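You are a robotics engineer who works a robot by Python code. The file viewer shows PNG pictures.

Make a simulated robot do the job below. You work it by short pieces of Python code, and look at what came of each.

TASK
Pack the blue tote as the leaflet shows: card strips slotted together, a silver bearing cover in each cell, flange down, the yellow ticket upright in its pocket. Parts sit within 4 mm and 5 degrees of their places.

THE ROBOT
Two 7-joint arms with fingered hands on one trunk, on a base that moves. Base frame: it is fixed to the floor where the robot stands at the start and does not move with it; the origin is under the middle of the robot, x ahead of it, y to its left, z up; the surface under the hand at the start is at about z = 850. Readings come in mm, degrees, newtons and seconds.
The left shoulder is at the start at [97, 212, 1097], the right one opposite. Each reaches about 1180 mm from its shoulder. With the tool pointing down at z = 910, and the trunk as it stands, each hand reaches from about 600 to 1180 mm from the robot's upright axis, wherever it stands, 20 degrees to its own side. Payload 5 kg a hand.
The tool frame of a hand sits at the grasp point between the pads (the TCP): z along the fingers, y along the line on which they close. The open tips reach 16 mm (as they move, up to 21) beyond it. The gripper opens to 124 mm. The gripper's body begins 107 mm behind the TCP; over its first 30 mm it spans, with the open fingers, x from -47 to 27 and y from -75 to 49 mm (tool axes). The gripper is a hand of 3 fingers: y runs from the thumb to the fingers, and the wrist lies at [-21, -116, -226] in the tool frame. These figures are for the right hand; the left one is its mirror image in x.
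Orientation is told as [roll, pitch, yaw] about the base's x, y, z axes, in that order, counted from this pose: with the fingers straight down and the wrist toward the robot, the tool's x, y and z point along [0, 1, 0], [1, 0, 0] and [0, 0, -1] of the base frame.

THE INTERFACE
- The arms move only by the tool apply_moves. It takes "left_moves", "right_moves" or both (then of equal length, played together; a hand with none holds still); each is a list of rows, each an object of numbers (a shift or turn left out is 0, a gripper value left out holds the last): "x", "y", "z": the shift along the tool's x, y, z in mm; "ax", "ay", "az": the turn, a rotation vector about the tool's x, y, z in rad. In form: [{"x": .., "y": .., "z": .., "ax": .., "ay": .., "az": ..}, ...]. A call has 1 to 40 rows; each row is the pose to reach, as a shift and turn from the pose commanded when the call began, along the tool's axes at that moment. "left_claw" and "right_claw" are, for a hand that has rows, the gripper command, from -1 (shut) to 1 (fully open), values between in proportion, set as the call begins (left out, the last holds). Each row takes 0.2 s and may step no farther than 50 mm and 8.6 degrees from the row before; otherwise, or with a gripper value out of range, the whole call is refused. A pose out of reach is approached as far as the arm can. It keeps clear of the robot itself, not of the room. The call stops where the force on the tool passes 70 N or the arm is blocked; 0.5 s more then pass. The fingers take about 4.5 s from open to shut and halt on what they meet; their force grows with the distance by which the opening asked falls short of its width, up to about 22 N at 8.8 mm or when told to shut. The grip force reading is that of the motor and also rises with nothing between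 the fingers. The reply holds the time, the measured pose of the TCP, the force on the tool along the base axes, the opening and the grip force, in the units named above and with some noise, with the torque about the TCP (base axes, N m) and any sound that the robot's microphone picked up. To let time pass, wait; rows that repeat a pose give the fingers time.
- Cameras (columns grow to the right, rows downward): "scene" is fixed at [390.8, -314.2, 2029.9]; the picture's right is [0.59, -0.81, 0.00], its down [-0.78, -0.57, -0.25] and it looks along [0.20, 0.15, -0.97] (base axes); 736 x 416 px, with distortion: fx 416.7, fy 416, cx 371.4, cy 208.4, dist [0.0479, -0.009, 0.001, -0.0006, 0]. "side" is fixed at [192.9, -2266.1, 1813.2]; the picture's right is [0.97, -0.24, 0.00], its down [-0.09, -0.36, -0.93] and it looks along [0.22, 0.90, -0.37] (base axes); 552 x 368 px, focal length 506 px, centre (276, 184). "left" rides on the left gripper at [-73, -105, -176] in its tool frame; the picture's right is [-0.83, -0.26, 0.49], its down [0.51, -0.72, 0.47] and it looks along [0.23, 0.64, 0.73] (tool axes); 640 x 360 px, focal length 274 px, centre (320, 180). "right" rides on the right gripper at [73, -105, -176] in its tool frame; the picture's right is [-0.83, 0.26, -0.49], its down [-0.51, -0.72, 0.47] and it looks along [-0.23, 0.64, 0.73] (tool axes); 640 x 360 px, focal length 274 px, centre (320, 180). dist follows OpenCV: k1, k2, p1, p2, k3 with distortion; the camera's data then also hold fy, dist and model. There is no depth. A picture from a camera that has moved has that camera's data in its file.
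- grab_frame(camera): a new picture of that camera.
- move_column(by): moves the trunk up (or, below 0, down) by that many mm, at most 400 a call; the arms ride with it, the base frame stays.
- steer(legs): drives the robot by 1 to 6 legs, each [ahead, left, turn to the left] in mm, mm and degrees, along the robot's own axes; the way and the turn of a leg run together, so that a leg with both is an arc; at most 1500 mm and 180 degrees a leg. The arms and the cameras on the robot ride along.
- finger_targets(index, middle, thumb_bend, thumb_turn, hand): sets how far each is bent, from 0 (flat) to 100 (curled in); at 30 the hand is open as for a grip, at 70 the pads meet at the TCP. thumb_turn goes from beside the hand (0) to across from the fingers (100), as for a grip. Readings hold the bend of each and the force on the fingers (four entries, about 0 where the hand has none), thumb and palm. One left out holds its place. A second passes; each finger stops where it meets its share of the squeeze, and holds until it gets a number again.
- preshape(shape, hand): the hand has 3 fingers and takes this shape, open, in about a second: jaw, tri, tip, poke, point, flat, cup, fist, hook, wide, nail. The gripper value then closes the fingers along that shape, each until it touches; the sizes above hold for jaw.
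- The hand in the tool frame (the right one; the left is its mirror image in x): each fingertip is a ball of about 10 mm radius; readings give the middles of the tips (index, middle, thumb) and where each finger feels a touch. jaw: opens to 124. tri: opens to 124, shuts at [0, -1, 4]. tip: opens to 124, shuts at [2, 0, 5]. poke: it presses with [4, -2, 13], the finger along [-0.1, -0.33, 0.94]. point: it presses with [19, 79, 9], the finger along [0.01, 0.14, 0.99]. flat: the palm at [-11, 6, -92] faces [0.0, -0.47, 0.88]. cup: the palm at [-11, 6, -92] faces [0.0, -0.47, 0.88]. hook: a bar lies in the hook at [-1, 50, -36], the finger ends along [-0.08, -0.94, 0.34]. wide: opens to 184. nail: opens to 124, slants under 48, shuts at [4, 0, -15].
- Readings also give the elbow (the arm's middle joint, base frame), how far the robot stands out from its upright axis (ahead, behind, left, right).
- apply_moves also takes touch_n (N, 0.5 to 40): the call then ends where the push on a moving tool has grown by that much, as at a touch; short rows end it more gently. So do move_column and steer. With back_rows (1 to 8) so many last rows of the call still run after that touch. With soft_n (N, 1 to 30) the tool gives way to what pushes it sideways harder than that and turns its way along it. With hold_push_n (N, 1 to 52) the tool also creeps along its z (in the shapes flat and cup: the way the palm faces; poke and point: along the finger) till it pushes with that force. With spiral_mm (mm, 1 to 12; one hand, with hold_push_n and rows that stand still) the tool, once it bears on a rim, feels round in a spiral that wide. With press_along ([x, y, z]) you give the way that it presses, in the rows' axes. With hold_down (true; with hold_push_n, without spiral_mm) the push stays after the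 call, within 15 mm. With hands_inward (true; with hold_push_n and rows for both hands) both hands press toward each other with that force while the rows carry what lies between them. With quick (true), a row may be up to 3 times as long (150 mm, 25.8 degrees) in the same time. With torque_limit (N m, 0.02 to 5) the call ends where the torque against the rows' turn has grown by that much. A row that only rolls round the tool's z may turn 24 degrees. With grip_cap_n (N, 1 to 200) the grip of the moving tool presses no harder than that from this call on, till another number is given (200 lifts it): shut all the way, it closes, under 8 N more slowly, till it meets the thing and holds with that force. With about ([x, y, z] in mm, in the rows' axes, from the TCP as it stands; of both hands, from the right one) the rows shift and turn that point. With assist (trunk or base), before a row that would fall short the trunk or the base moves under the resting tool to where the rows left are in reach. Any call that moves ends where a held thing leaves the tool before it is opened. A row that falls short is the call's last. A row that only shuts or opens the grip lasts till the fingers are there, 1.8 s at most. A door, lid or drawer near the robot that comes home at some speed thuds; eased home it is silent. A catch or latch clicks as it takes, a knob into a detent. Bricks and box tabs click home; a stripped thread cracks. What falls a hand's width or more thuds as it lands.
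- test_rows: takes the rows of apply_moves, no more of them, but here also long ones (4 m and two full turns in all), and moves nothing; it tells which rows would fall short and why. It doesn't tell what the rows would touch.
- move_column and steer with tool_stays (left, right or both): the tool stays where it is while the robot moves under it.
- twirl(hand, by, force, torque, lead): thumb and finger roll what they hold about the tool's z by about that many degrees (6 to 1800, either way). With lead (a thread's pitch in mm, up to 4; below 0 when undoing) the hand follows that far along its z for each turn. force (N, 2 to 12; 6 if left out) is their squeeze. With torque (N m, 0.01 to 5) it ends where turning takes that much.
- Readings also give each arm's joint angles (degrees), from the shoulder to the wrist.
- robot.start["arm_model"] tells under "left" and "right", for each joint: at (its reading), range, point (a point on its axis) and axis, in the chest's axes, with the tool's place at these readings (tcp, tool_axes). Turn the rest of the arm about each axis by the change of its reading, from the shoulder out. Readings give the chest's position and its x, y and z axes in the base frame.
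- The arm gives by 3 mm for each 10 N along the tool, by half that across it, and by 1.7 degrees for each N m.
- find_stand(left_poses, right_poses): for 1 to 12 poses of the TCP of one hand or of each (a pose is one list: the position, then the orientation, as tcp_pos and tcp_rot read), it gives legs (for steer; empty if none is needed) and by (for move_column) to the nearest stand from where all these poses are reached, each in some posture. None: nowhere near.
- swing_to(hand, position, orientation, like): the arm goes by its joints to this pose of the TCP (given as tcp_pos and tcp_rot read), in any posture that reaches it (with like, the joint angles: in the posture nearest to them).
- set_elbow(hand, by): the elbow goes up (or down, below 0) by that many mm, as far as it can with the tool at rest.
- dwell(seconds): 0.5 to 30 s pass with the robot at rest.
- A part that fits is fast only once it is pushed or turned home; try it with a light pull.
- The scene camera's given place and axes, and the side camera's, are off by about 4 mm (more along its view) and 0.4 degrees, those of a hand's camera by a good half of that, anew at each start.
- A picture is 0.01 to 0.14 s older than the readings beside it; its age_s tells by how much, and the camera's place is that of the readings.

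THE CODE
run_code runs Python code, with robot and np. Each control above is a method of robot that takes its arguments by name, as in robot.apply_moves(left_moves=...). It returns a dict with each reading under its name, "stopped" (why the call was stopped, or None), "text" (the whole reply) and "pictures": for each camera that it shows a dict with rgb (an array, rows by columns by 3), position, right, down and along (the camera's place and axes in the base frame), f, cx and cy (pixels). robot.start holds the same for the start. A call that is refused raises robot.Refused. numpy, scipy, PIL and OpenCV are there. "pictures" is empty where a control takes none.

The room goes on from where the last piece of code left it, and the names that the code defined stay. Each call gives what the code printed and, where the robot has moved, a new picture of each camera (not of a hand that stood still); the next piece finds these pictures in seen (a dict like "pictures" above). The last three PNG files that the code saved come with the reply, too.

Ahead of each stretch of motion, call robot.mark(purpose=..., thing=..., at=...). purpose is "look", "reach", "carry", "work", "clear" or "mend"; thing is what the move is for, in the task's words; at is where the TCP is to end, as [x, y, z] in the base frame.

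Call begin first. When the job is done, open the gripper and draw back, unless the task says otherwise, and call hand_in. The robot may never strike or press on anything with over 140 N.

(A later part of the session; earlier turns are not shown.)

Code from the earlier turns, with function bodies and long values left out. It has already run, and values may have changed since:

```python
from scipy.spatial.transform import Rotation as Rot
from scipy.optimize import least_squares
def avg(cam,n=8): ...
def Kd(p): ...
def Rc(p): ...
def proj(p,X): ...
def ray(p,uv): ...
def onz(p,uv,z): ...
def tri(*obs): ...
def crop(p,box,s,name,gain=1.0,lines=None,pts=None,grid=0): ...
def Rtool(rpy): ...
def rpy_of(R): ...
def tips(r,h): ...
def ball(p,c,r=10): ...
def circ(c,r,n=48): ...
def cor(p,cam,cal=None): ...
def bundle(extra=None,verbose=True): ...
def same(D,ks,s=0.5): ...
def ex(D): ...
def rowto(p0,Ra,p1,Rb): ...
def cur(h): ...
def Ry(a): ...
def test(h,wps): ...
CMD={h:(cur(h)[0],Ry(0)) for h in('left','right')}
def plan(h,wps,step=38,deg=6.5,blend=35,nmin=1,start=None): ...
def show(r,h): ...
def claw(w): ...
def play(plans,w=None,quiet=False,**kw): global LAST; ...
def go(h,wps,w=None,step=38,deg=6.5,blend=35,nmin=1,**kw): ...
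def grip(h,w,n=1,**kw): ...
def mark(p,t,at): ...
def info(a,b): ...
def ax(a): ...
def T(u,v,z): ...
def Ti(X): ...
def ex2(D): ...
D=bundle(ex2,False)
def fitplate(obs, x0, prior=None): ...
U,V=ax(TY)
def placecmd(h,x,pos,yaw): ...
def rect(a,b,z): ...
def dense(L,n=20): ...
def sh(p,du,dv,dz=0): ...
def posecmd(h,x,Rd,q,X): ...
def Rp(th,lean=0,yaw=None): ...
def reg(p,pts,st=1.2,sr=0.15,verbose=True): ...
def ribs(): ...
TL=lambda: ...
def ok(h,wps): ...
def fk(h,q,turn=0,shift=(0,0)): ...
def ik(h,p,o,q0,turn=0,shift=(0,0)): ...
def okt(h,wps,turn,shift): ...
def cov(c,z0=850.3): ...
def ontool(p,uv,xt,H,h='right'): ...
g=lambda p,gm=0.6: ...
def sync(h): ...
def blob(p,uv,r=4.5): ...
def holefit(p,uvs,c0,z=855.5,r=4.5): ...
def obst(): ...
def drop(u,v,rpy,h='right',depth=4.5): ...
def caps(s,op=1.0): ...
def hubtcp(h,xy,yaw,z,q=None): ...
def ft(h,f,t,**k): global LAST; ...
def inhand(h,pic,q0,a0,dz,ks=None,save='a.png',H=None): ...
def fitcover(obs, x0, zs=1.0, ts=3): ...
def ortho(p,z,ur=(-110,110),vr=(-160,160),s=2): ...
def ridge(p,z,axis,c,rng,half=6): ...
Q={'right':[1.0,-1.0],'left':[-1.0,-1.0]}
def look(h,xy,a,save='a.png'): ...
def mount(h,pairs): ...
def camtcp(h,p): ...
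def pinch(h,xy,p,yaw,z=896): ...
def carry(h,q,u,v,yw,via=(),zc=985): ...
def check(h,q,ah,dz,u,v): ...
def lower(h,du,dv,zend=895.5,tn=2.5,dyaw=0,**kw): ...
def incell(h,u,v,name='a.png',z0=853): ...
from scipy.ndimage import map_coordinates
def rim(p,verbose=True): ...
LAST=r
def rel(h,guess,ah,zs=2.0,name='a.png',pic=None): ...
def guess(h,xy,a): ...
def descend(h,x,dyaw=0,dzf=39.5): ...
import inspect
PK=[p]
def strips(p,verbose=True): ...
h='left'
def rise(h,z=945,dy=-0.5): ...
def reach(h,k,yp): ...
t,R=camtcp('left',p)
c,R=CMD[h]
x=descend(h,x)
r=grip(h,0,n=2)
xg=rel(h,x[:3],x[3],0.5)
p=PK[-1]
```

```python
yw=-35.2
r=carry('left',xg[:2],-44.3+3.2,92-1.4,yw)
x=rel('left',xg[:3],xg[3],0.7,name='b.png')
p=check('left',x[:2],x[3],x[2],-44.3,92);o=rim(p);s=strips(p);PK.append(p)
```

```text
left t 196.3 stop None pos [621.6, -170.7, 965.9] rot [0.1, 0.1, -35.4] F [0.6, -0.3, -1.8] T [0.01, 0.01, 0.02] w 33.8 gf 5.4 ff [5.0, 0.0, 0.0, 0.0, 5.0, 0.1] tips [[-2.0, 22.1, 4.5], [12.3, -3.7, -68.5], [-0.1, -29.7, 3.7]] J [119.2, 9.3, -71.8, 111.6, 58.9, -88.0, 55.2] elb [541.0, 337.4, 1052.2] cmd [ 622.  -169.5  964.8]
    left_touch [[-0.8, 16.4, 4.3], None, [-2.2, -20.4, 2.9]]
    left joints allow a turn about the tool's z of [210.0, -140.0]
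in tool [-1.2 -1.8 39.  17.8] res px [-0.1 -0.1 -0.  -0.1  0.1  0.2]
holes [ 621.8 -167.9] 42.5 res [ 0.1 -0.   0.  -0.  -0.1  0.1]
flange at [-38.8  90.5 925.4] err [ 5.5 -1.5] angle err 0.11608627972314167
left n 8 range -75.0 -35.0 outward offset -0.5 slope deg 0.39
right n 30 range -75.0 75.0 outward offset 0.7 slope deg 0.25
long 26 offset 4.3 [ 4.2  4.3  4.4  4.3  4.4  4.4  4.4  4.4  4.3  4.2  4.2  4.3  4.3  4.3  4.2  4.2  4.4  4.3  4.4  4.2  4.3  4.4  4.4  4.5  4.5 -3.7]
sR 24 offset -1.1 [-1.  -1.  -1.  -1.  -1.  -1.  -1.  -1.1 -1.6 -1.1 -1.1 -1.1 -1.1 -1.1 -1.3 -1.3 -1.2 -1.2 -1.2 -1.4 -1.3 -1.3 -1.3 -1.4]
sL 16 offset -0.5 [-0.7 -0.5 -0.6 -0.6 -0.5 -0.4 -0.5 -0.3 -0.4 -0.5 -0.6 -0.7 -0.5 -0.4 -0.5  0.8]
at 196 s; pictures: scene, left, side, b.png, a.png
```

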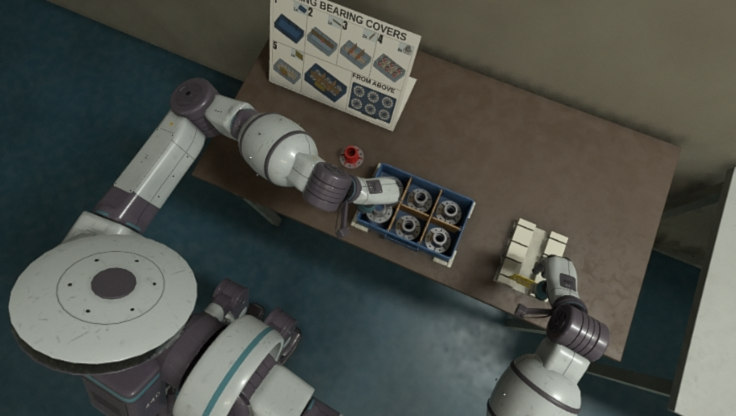

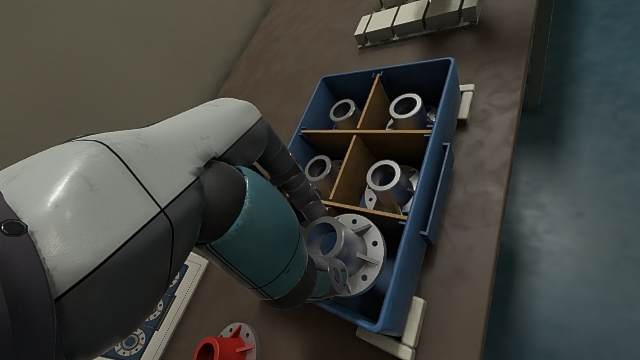

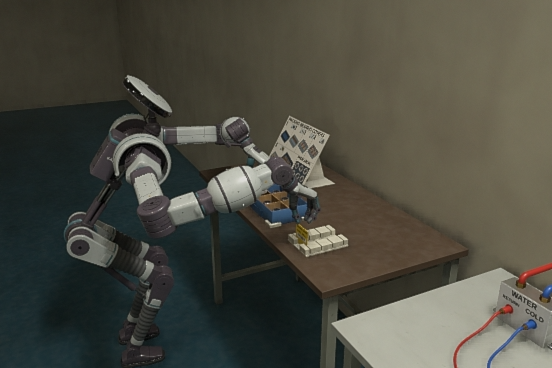

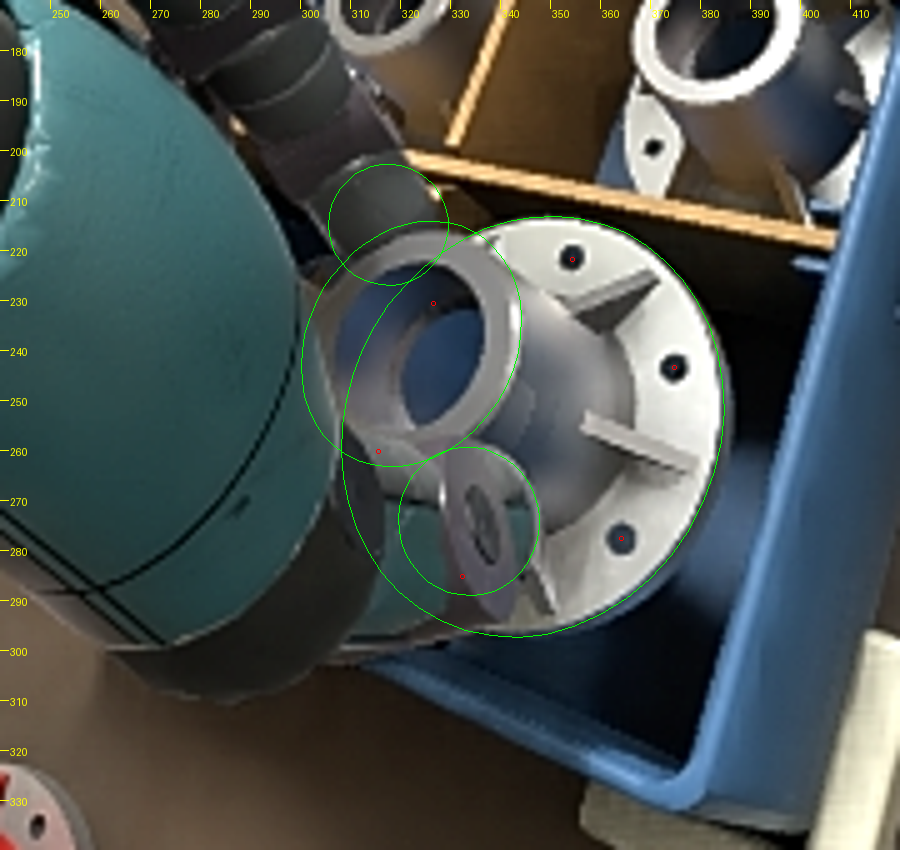

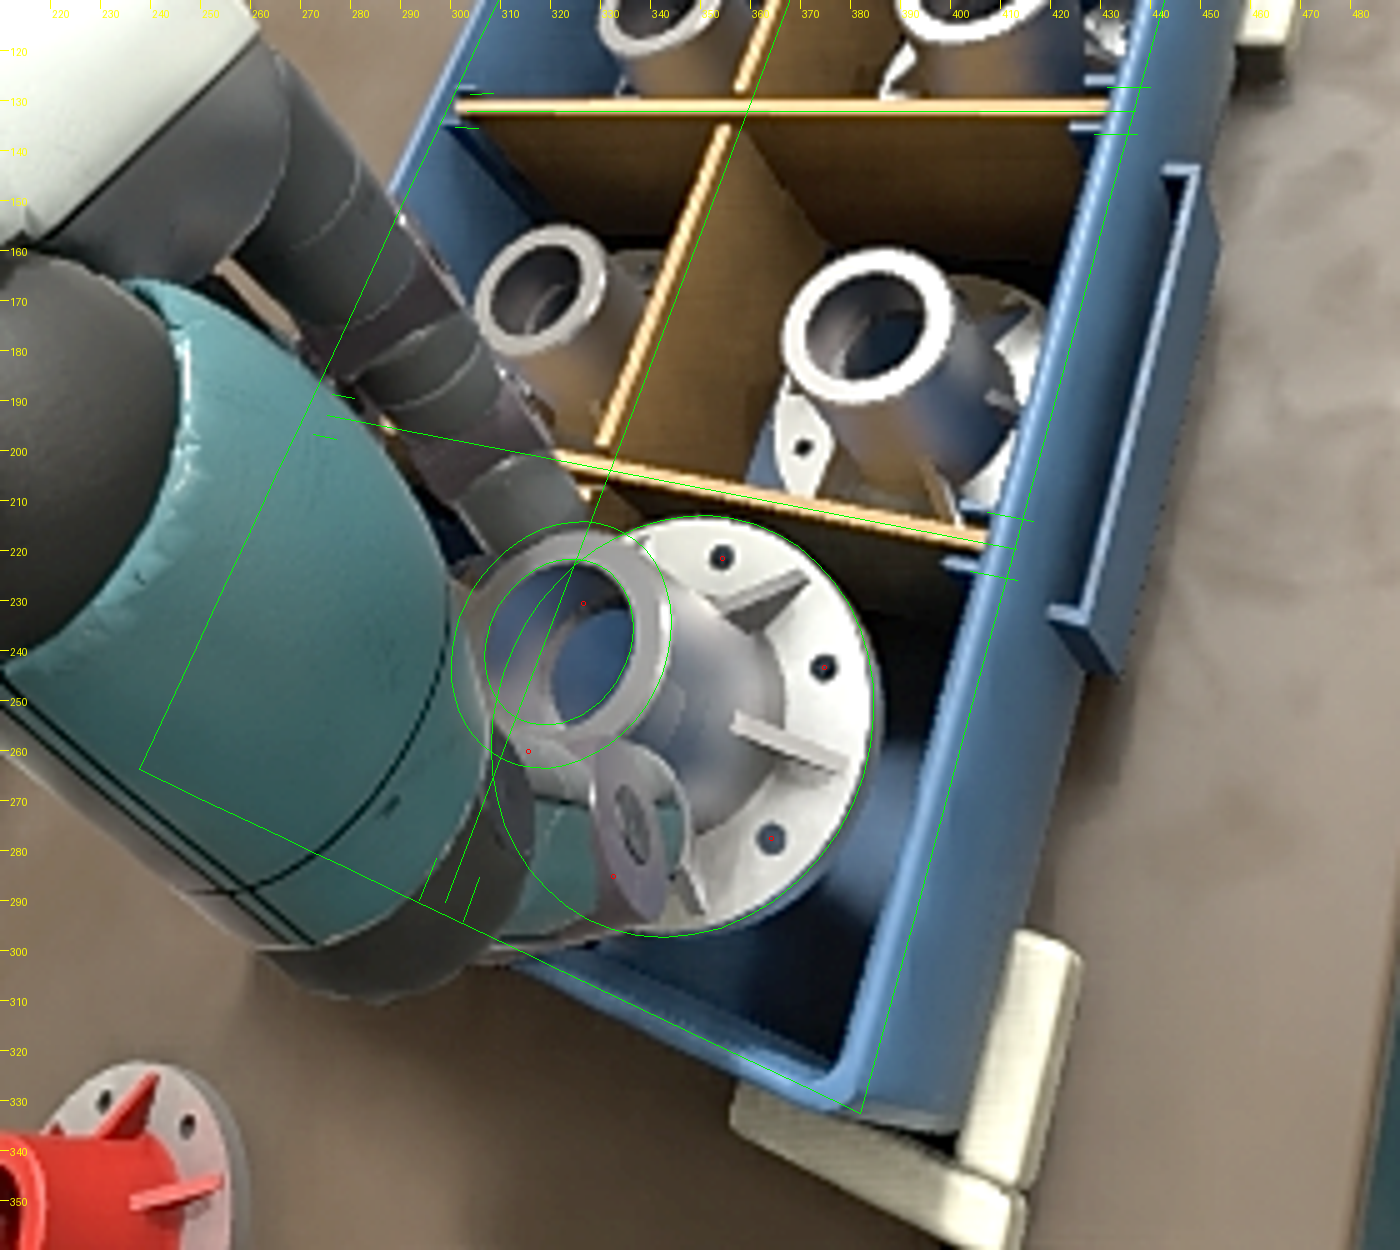

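```python
r=lower('left',0.6,-0.5,zend=896.5,dyaw=0.3)
p=incell('left',-44.3+4.9,91.2);o=rim(p);s=strips(p);PK.append(p)
t,R=camtcp('left',p);print(Ti(t+R@x[:3]))
```

```text
left t 200.1 stop stopped in row 16 (left hand): the force on the tool changed by as much as was asked; the commanded pose now lies on the row's line, as far along as the tool got pos [621.7, -168.6, 901.7] rot [0.2, 0.0, -34.8] F [0.0, -0.4, -0.3] T [0.03, 0.03, 0.01] w 31.9 gf 5.8 ff [5.1, 0.0, 0.1, 0.0, 5.0, 0.1] tips [[-1.2, 24.5, 4.6], [11.4, -2.2, -70.4], [0.0, -28.9, 3.5]] J [114.8, 10.3, -75.8, 112.8, 53.4, -85.2, 56.4] elb [535.5, 342.2, 1011.8] cmd [ 621.7 -168.6  901.7]
    left_touch [[-0.5, 16.0, 4.2], None, [-1.8, -21.5, 3.1]]
    left joints allow a turn about the tool's z of [210.0, -120.0]
    stopped in row 16 (left hand) the force on the tool changed by as much as was asked; the commanded pose now lies on the row's line, as far along as the tool got
right n 29 range -65.0 75.0 outward offset 3.5 slope deg 0.34
long 24 offset 3.5 [4.  3.3 3.3 3.4 3.5 3.6 3.6 3.6 3.7 3.6 3.5 3.5 3.2 3.5 3.6 3.4 3.2 3.6 3.4 3.1 3.4 3.1 3.3 3.3]
sR 28 offset -2.7 [-2.4 -2.8 -2.5 -2.3 -2.6 -2.4 -2.7 -2.5 -2.7 -2.7 -2.7 -2.9 -2.5 -2.9 -2.7 -2.9 -2.9 -2.8 -2.7 -3.1 -2.9 -2.8 -3.1 -2.9 -2.7 -3.1 -2.9 -3.2]
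sL 15 offset -1.9 [-1.9 -1.8 -1.8 -1.9 -2.  -1.8 -1.8 -1.9 -1.9 -1.9 -1.9 -1.8 -1.9 -1.9 -1.6]
[-39.4  89.2 862.2]
at 200 s; pictures: scene, left, side, a.png
```

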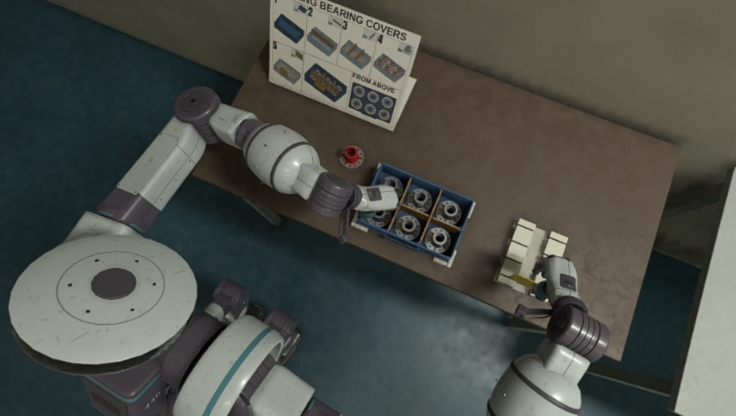

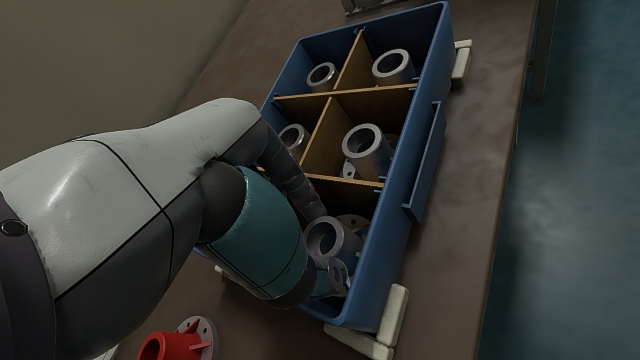

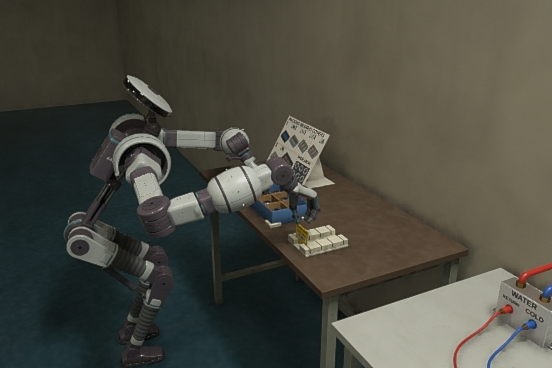

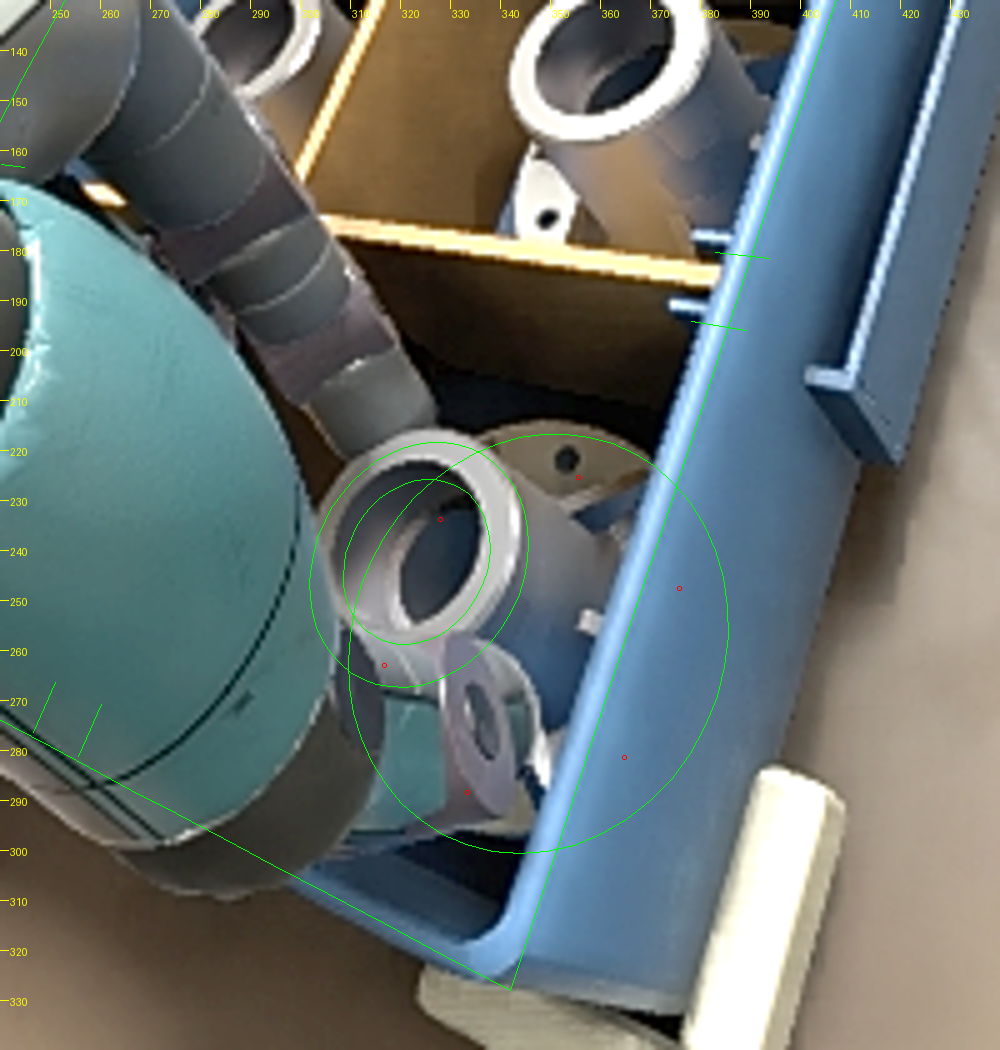

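```python
c,R=CMD[h]
end=T(25,200,985)
mark('clear','silver bearing cover',end)
r=grip(h,41)
assert np.linalg.norm(r['left_wrist_force'])<5
wps=[(c+[0,0,10],R,2),((c[0],c[1],980),R,(28,50)),(end,-35)]
pl=plan(h,[((c[0],c[1],935),R)],14,6.5,35,1)
sv=CMD[h];CMD[h]=pl[-1];pl+=plan(h,wps[1:],28,6.5,35,1);CMD[h]=sv
r=play({h:pl})
p=cor(avg(h),h);PK.append(p);o=rim(p);s=strips(p);print(Ti(p['position']))
crop(g(p,.8),(300,0,640,280),4,'a.png',1.6,grid=20)
```

```text
left t 201.6 stop None pos [621.9, -168.6, 901.5] rot [0.2, 0.0, -34.8] F [0.1, 0.0, 0.2] T [0.0, -0.04, 0.0] w 39.5 gf 0.1 ff [0.1, 0.0, 0.1, 0.1, 0.0, 0.0] tips [[-0.8, 29.9, 4.5], [13.0, -3.9, -58.8], [-0.1, -32.5, 4.0]] J [114.8, 10.3, -75.8, 112.8, 53.4, -85.2, 56.4] elb [535.5, 342.2, 1011.8] cmd [ 621.7 -168.6  901.7]
    left_mean force [0.06, -0.02, 0.05]
    right_mean force [0.06, 0.01, 0.02]
    left joints allow a turn about the tool's z of [210.0, -120.0]
left t 204.8 stop None pos [662.1, -47.2, 984.7] rot [-0.1, -0.1, -35.5] F [0.9, 0.9, -0.4] T [0.05, 0.04, 0.01] w 39.4 gf 0.0 ff [0.1, 0.1, 0.1, 0.0, 0.1, 0.0] tips [[-0.8, 29.9, 4.5], [12.5, -4.8, -56.5], [-0.1, -32.5, 4.0]] J [118.0, 22.8, -66.7, 114.8, 64.7, -85.7, 45.0] elb [506.6, 444.1, 1048.3] cmd [660.6 -47.3 985. ]
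    left joints allow a turn about the tool's z of [200.0, -150.0]
far n 42 range -125.0 121.0 outward offset 3.6 slope deg -0.02
right n 14 range -20.0 75.0 outward offset 1.0 slope deg 0.23
long 37 offset 2.8 [2.8 2.8 2.8 2.9 2.9 2.9 2.9 2.9 2.9 2.8 2.8 2.7 2.6 2.5 2.9 3.  2.8 2.7 2.6 2.6 3.  2.8 2.5 2.4 2.9 2.6 2.7 2.8 2.5 2.8 2.6 2.8 2.6 2.4 3.1 2.8 2.9]
sR 21 offset -0.6 [-0.4 -0.8 -0.6 -0.3 -0.6 -0.3 -0.5 -0.8 -0.4 -0.6 -1.  -0.5 -0.6 -0.5 -0.7 -0.8 -0.8 -1.  -0.4 -1.2 -0.5]
sL 26 offset -0.3 [-0.2 -0.2 -0.3 -0.3 -0.4 -0.4 -0.4 -0.4 -0.5 -0.1 -0.3 -0.3 -0.5 -0.5 -0.1 -0.1 -0.2 -0.2 -0.3 -0.3 -0.7 -0.3 -0.3 -0.4 -0.4 -0.4]
[ -96.1  230.1 1159.9]
at 205 s; pictures: scene, left, side, a.png
```

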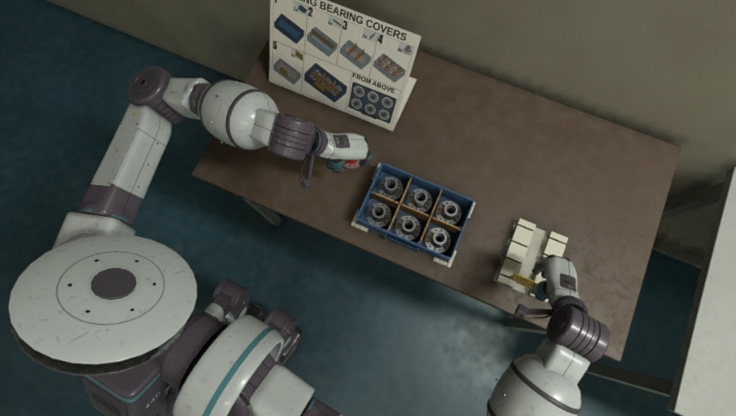

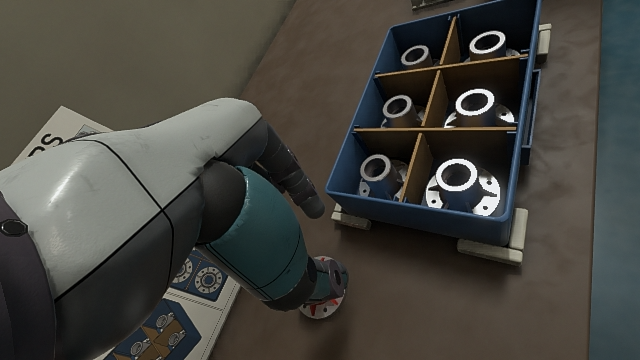

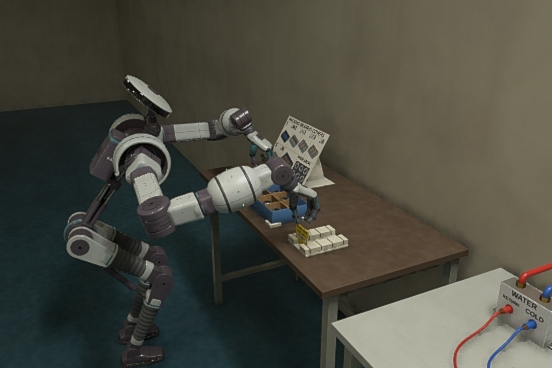

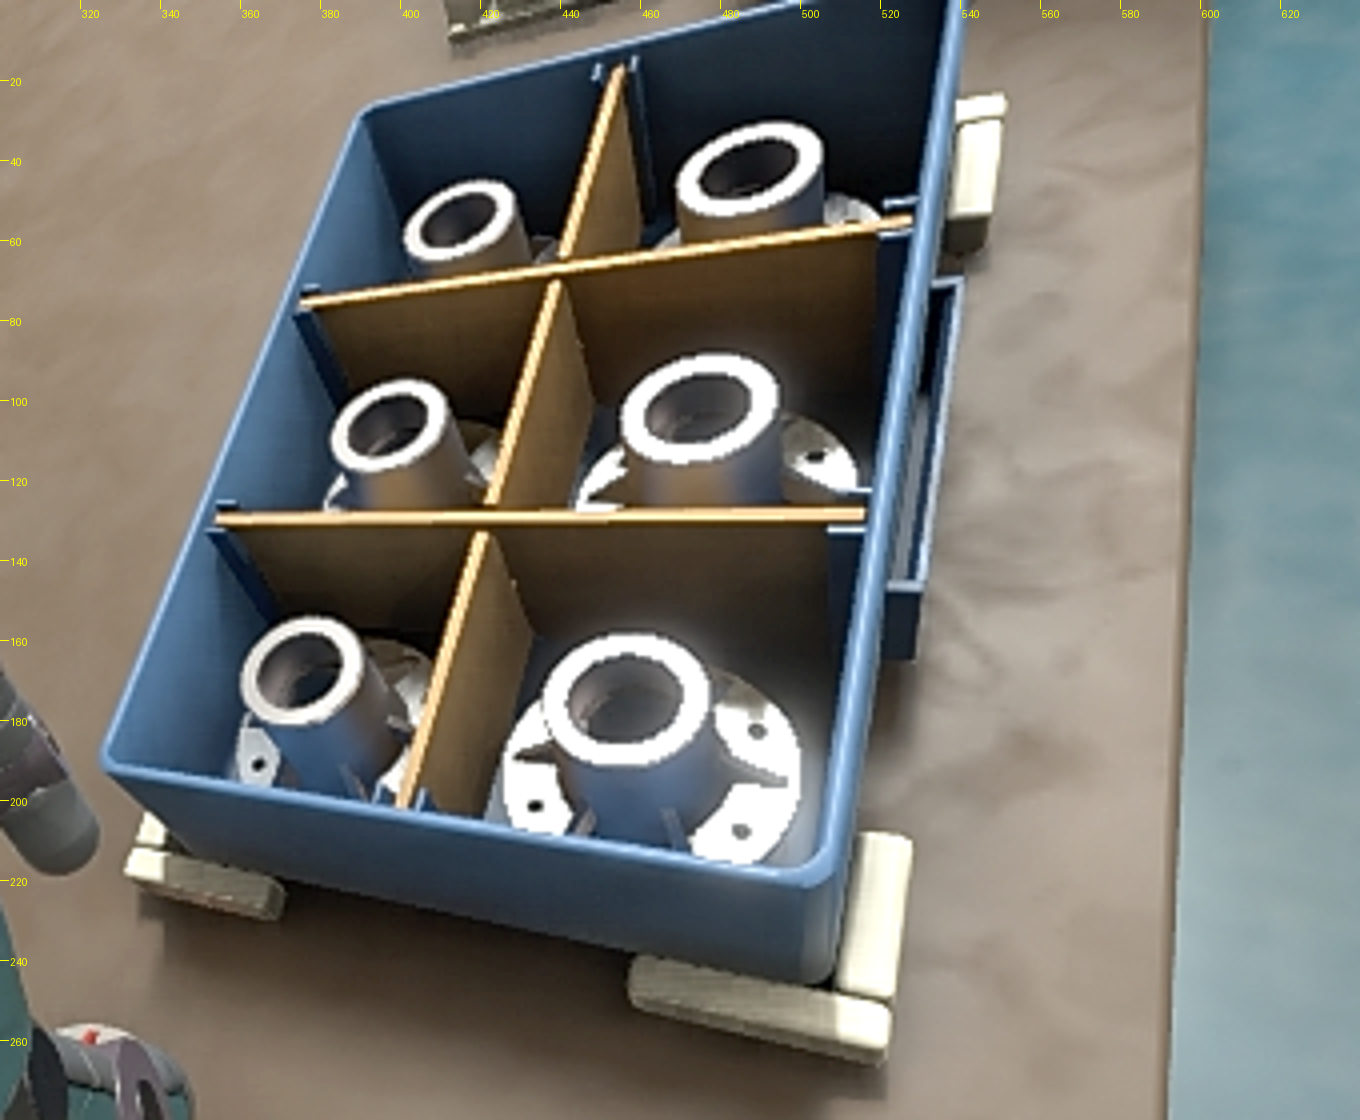

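```python
from scipy.optimize import minimize
def regs(p):
    s=strips(p,False);du=np.median(s['long'][:,1])+0.5;dv=np.mean([np.median(s[k][:,1]) for k in('sR','sL') if k in s])+0.3
    q=dict(p);q['position']=np.array(p['position'])-du*U-dv*V;return q
PR=[regs(p) for p in PK]
def hubtop(p,u,v,z=898):
    a=p['rgb'].astype(float).mean(2);an=np.radians(np.arange(0,360,6))
    def ring(c,r):
        uv=proj(p,T(c[0],c[1],z)+r*np.c_[np.cos(an),np.sin(an),0*an]);return np.sqrt(map_coordinates(a,[uv[:,1]-.5,uv[:,0]-.5],order=1)).mean()
    f=lambda c:-(ring(c,15)+ring(c,17.5)-ring(c,12)-ring(c,20.3))
    best=min(((f((u+i,v+j)),u+i,v+j) for i in range(-6,7) for j in range(-6,7)))
    return minimize(f,best[1:],method='Nelder-Mead').x-[u,v]
cells=[(s*44.3,v) for v in(-92,0,92) for s in(-1,1)]
for i,cs in((1,[0,1]),(5,[0,2,3]),(7,[0,1,2,3]),(8,[0,1,2]),(10,range(6))):
    print(i,{cells[k]:hubtop(PR[i],*cells[k]).round(1) for k in cs})
obs={'RO':{1:(561.4,253.7),2:(432,229.2),3:(415.2,199.8),8:(450.2,142.6),10:(541.2,69)},
'RW':{2:(424.4,228),3:(405.6,198.2),8:(443,142.6)},
'LO':{2:(397.4,344.4),8:(427.6,235.2),9:(410.6,208.2),10:(530.5,147.8)},
'LW':{2:(389.8,340),8:(419.8,233.4),9:(400.8,206.2),10:(521.8,147.5)},
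'RB':{2:(438,241),3:(424.2,216.4),8:(454.4,158.4)},
'LB':{2:(407.6,346.2),8:(433.8,245.6),9:(420.2,223.2),10:(528.8,164.8)}}
for k,d in obs.items():
    X=tri(*[(PR[i],uv) for i,uv in d.items()]);X=X[0] if isinstance(X,tuple) else X
    print(k,Ti(X),[ (proj(PR[i],[X])[0]-uv).round(1) for i,uv in d.items()])
```

```text
1 {(-44.3, -92): array([ 2.5, -0.5]), (44.3, -92): array([1.5, 0.2])}
5 {(-44.3, -92): array([ 2.7, -0.8]), (-44.3, 0): array([ 1.5, -1. ]), (44.3, 0): array([ 1.4, -1.5])}
7 {(-44.3, -92): array([ 2.6, -1.2]), (44.3, -92): array([ 1.5, -0.9]), (-44.3, 0): array([ 1.4, -1.1]), (44.3, 0): array([ 1.4, -1.8])}
8 {(-44.3, -92): array([ 3.1, -1.4]), (44.3, -92): array([ 1.8, -0.8]), (-44.3, 0): array([ 2.2, -1.1])}
10 {(-44.3, -92): array([ 2.7, -2. ]), (44.3, -92): array([ 1.5, -1.3]), (-44.3, 0): array([ 1.6, -1.9]), (44.3, 0): array([ 1.7, -2.5]), (-44.3, 92): array([ 3.1, -2. ]), (44.3, 92): array([ 2.7, -2.4])}
RO [-97.1 -50.4 887.8] [array([ 0. , -0.3]), array([0.2, 0.1]), array([-0.6, -0.1]), array([0.2, 0.1]), array([0.1, 0.1])]
RW [-90.4 -49.8 888.6] [array([ 0.1, -0.2]), array([-0.3,  0.1]), array([0.2, 0. ])]
LO [-97.3  49.6 888.2] [array([0.5, 0. ]), array([-0.2,  0. ]), array([-0.6, -0.2]), array([0.3, 0.2])]
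LW [-90.4  49.6 888.4] [array([0.1, 0. ]), array([-0.1, -0. ]), array([ 0., -0.]), array([0.1, 0. ])]
RB [-98.  -48.6 860.1] [array([ 0.2, -0.1]), array([-0.7, -0.1]), array([0.3, 0.1])]
LB [-97.4  50.  857.9] [array([ 0.2, -0.1]), array([ 0.1, -0.1]), array([-0.6,  0.1]), array([0.2, 0. ])]
at 205 s; pictures: none, as the robot has not moved
```

```python
def collect(p,cs):
    d={'p':p,'s':{},'r':{},'h':{}}
    F={'long':lambda t,e:T(e,t,913),'sR':lambda t,e:T(t,-45.5+e,913),'sL':lambda t,e:T(t,45.5+e,913)}
    for k,L in strips(p,False).items():
        L=L[abs(L[:,1]-np.median(L[:,1]))<.9];d['s'][k]=np.array([Ti(F[k](*l)) for l in L])
    G={'far':lambda t,e:T(89.8+e,t,918),'near':lambda t,e:T(-89.8-e,t,918),'left':lambda t,e:T(t,139.8+e,918),'right':lambda t,e:T(t,-139.8-e,918)}
    for k,L in rim(p,False).items():
        if k=='near':L=L[(L[:,0]<-75)|(L[:,0]>70)]
        if len(L)<3:continue
        L=L[abs(L[:,1]-np.median(L[:,1]))<.9];d['r'][k]=np.array([Ti(G[k](*l)) for l in L])
    for k in cs:d['h'][k]=np.r_[np.array(cells[k])+hubtop(p,*cells[k]),898]
    d['c']=Ti(np.array(p['position']));return d
DS=[collect(PR[i],cs) for i,cs in((0,[0,1]),(1,[0,1]),(2,[0,1]),(3,[0]),(4,[0,1]),(5,[0,1,2,3]),(6,[0,1,2,3]),(7,[0,1,2,3]),(8,[0,1,2]),(9,[0,1,2]),(10,range(6)))]
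def bundle(DS):
    def res(x):
        R=[];H=x[:12].reshape(6,2);hz,lo,ls,ro,rs,so,ss,hu,hv=x[12:21]
        for i,d in enumerate(DS):
            y=x[21+6*i:27+6*i];c=d['c']+y[:3];M=Rot.from_rotvec(np.radians(y[3:])).as_matrix();R+=list(y[:3]/3)+list(y[3:]/.2)
            def hit(P,z):
                w=(np.atleast_2d(P)-d['c'])@M.T;return c+w*((z-c[2])/w[:,2:]),w
            for k,P in d['s'].items():
                X,_=hit(P,913);wt=1/(.15*np.sqrt(len(P)/2))
                R+=list(wt*(X[:,0]-lo-ls*X[:,1]/100 if k=='long' else X[:,1]+45.5-ro-rs*X[:,0]/100 if k=='sR' else X[:,1]-45.5-so-ss*X[:,0]/100))
            for k,P in d['r'].items():
                X,w=hit(P,917);j=0 if k in('far','near') else 1;sg=1 if k in('far','left') else -1;wt=1/(.25*np.sqrt(len(P)/2))
                R+=list(wt*(sg*X[:,j]-((88+hu) if j==0 else (138+hv))-1.6*np.hypot(w[:,j],w[:,2])/abs(w[:,2])))
            for k,P in d['h'].items():
                X,_=hit(P,898+hz);R+=list((X[0,:2]-cells[k]-H[k])/.25)
        return np.array(R)
    s=least_squares(res,np.zeros(21+6*len(DS)),loss='soft_l1');x=s.x
    print('rms',np.sqrt((s.fun**2).mean()));print({cells[k]:x[2*k:2*k+2].round(1) for k in range(6)});print('hz,long,slope,sR,slope,sL,slope,hu,hv',x[12:21]);print(x[21:].reshape(-1,6));return x
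xb=bundle(DS)
sc=sh(cor(avg('scene',16),'scene'),-0.4,1.2,0.7)
crop(sc,(345,155,485,275),9,'a.png',1.5,lines=TL()+sum([cov(T(u,v,0)[:2],854) for u,v in cells],[]))
```

```text
rms 0.3218375469115658
{(-44.3, -92): array([2.1, 0.7]), (44.3, -92): array([-0. ,  1.4]), (-44.3, 0): array([ 1., -0.]), (44.3, 0): array([ 0.2, -0.6]), (-44.3, 92): array([ 2.5, -1. ]), (44.3, 92): array([ 1.3, -1.3])}
hz,long,slope,sR,slope,sL,slope,hu,hv [ 1.7 -0.9  0.  -0.3 -0.1  0.1  0.1  0.3 -0. ]
[[ 0.3  0.1 -0.9  0.   0.1 -0.1]
 [-0.1  0.7 -0.4 -0.1  0.  -0.1]
 [ 0.9 -0.  -0.7  0.   0.1  0. ]
 [ 2.1  0.6 -0.5 -0.2  0.3 -0.1]
 [ 1.1  0.5 -0.5 -0.1  0.2 -0.1]
 [ 0.1  0.3  0.4  0.   0.1 -0.1]
 [ 0.2 -0.2 -0.1  0.1  0.1 -0.1]
 [ 0.2 -0.3  0.3  0.1  0.1  0. ]
 [ 0.4 -0.5 -0.6  0.   0.1  0.1]
 [ 1.1 -0.9 -0.2  0.1  0.2  0. ]
 [ 0.2 -0.4  0.2  0.1  0.1  0. ]]
at 205 s; pictures: a.png
```

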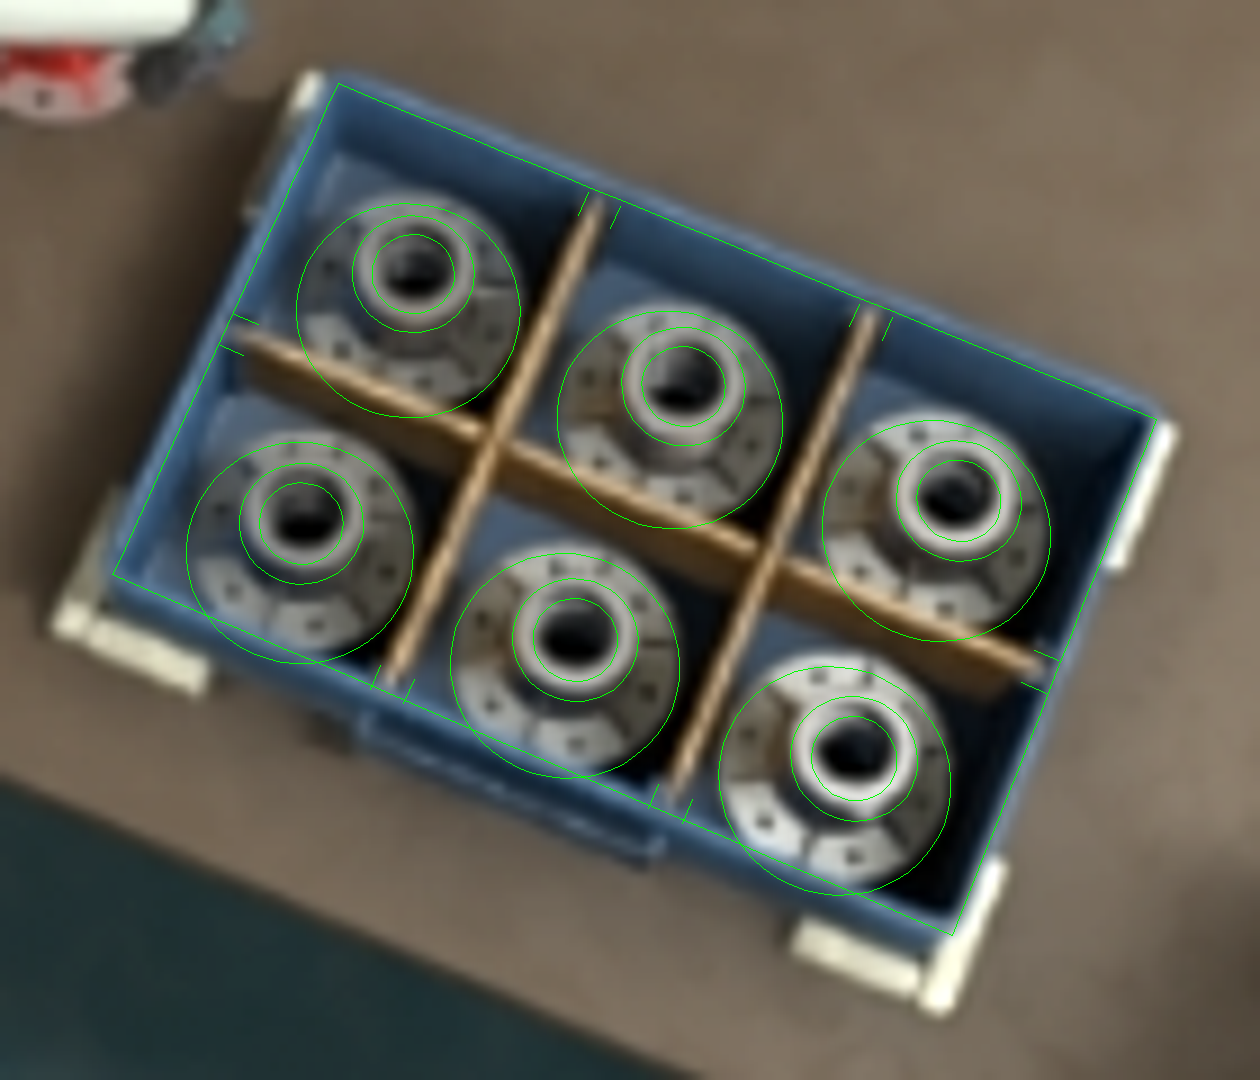

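```python
h='right';print(cur(h)[0],CMD[h][0],LAST['right_tcp_rot'],LAST['right_fingertips'])
pt=cor(avg(h),h);print(camtcp(h,pt)[0])
from PIL import Image
Image.fromarray(pt['rgb'].astype('uint8')).save('b.png')
A=np.array([688,-556.3,933.2]);B=np.array([707.8,-644.3,934.6])
crop(g(pt,.8),(200,170,400,340),6,'a.png',1.3,grid=10,lines=[np.array([A,B,B-[0,0,80],A-[0,0,80],A])])
```

```text
[ 698.7 -600.3  970.3] [ 697.9 -600.3  970. ] [0.3, -0.3, 13.8] [[8.2, 18.2, 5.2], [-17.0, 18.9, 3.9], [0.0, -19.7, 4.1]]
[ 698.8 -600.6  968.1]
at 205 s; pictures: b.png, a.png
```

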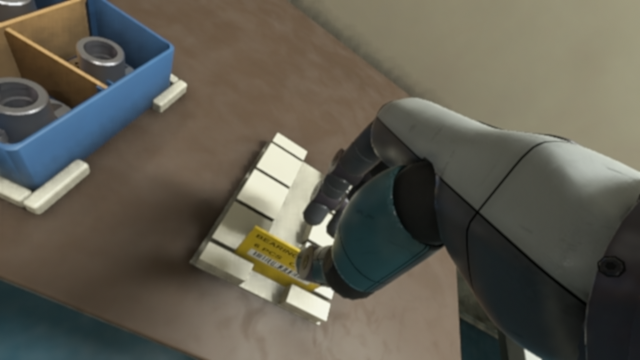

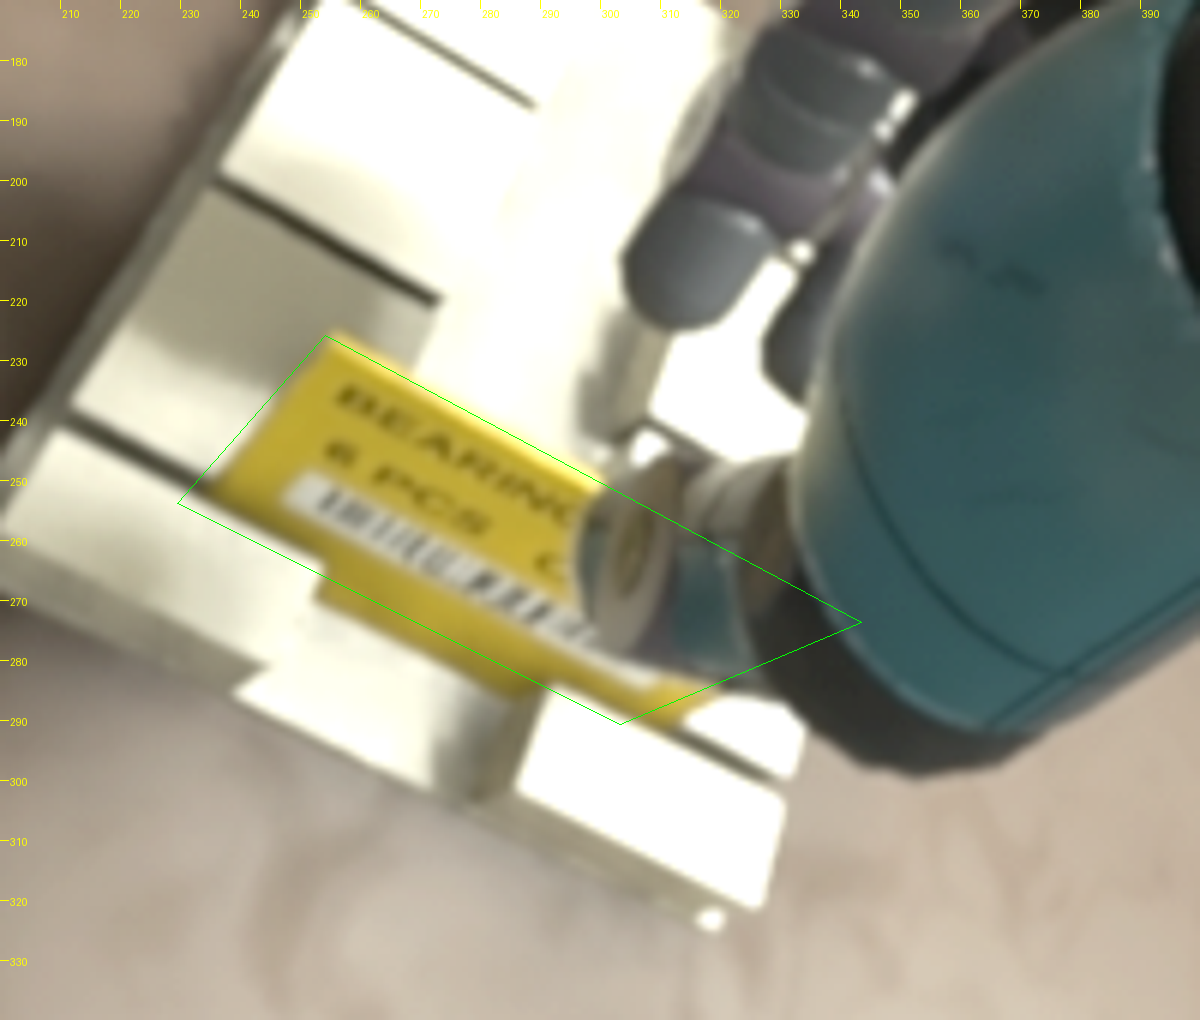

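```python
print([Ti(onz(pt,uv,854)) for uv in((252,270),(285,286))],Ti(A),Ti(B))
c,R=CMD[h];tg=np.array([c[0]-.3,c[1],930.5])
mark('reach','yellow ticket',tg)
r=go(h,[(tg,14.5)],step=14,grip_cap_n=200)
assert np.linalg.norm(r['right_wrist_force'])<2.5 and max(r['right_finger forces'])<.6
r=grip(h,0,n=2)
pt2=cor(avg(h),h);print(camtcp(h,pt2)[0])
crop(g(pt2,.8),(200,170,400,340),6,'a.png',1.3,grid=10,lines=[np.array([A,B,B-[0,0,80],A-[0,0,80],A])])
```

```text
[array([ -61.9, -331.4,  854. ]), array([ -61.1, -371.5,  854. ])] [ -57.4 -303.   933.2] [ -56.9 -393.2  934.6]
right t 206.3 stop None pos [699.5, -600.8, 930.4] rot [0.3, -0.2, 14.4] F [-0.3, -0.2, -0.2] T [-0.01, 0.03, 0.02] w 17.5 gf 0.0 ff [0.0, 0.1, 0.1, 0.0, 0.2, 0.1] tips [[8.2, 18.2, 5.2], [-17.0, 18.9, 3.9], [0.0, -19.7, 4.1]] J [-8.3, 82.3, 57.0, 95.7, 91.8, -66.5, -9.5] elb [157.3, -656.6, 1058.4] cmd [ 697.6 -600.3  930.5]
    right joints allow a turn about the tool's z of [180.0, -150.0]
right t 208.0 stop None pos [699.3, -601.1, 930.3] rot [0.3, -0.2, 14.3] F [0.3, -0.1, 0.3] T [0.0, 0.02, -0.05] w 0.1 gf 21.6 ff [13.5, 5.2, 0.0, 0.0, 18.8, 0.1] tips [[9.8, 5.4, 4.0], [-15.2, 6.9, 4.3], [0.6, -10.3, 3.1]] J [-8.3, 82.3, 57.0, 95.8, 91.7, -66.5, -9.3] elb [157.3, -656.6, 1058.4] cmd [ 697.6 -600.3  930.5]
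    left_mean force [0.12, -0.02, 0.0]
    right_mean force [-0.05, -0.21, 0.22]
    right_touch [[10.1, -0.2, 4.2], [-13.8, -1.7, 2.8], [0.8, -2.4, 4.4]]
    right joints allow a turn about the tool's z of [180.0, -150.0]
[ 698.8 -600.9  930.3]
at 208 s; pictures: scene, right, side, a.png
```

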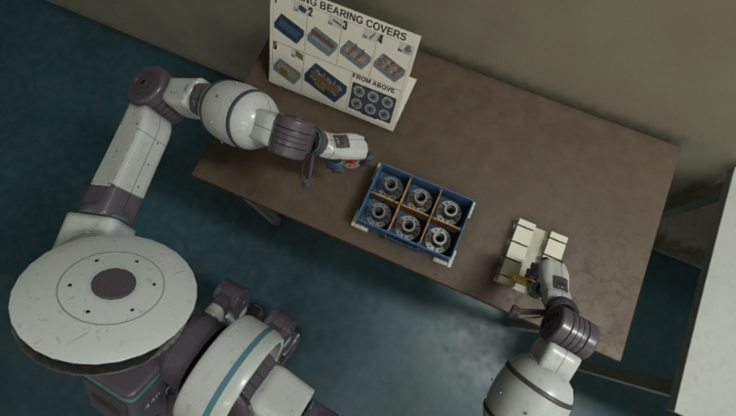

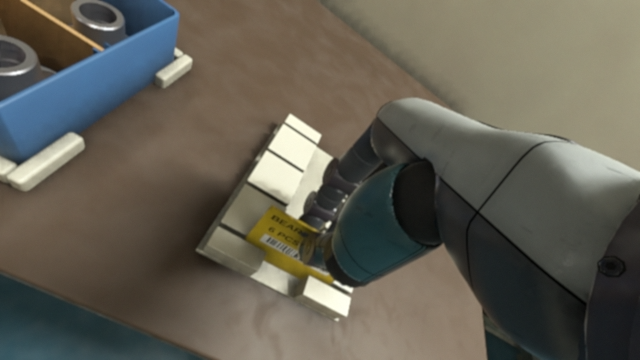

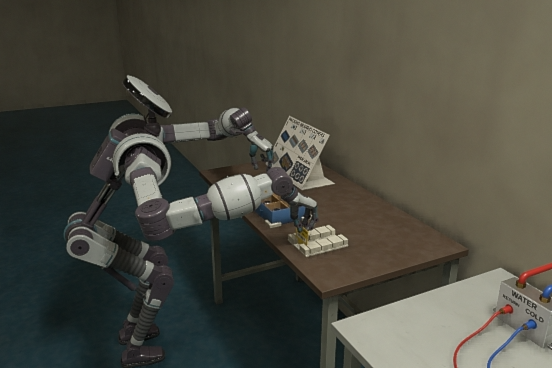

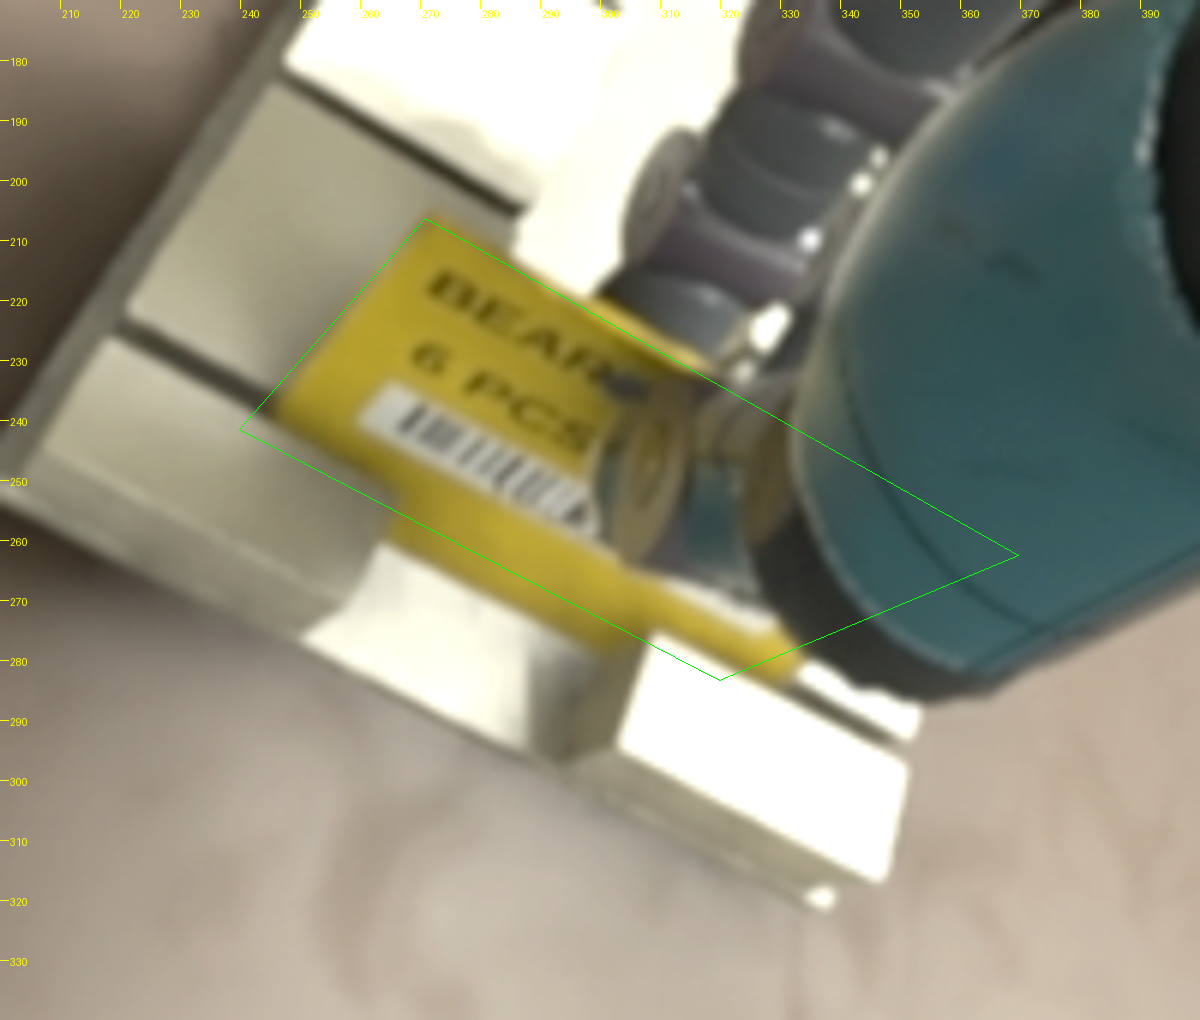

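```python
c,R=CMD[h];ori=[0,-2,15]
wps=[(c+[0,0,84]+1.0*U,R,(50,60)),(T(-96,0,1014),ori,(70,22)),(T(-96,0,985),ori)]
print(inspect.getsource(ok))
print(ok(h,wps+[(T(-92,0,935),ori)]))
```

```text
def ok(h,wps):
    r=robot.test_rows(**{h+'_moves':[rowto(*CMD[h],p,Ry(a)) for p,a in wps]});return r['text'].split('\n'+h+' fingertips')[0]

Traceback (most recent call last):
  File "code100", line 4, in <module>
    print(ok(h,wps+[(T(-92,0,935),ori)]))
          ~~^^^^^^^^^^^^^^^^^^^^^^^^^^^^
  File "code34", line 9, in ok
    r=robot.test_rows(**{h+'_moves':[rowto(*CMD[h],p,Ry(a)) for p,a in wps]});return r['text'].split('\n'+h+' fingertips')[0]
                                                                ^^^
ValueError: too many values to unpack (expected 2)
at 208 s; pictures: none, as the robot has not moved
```

```python
print(ok(h,[w[:2] for w in wps]+[(T(-92,0,935),ori),(T(-92,0,1000),ori),(T(-100,-200,1030),14)]))
```

```text
every row is in reach
at 208 s; pictures: scene, side
```

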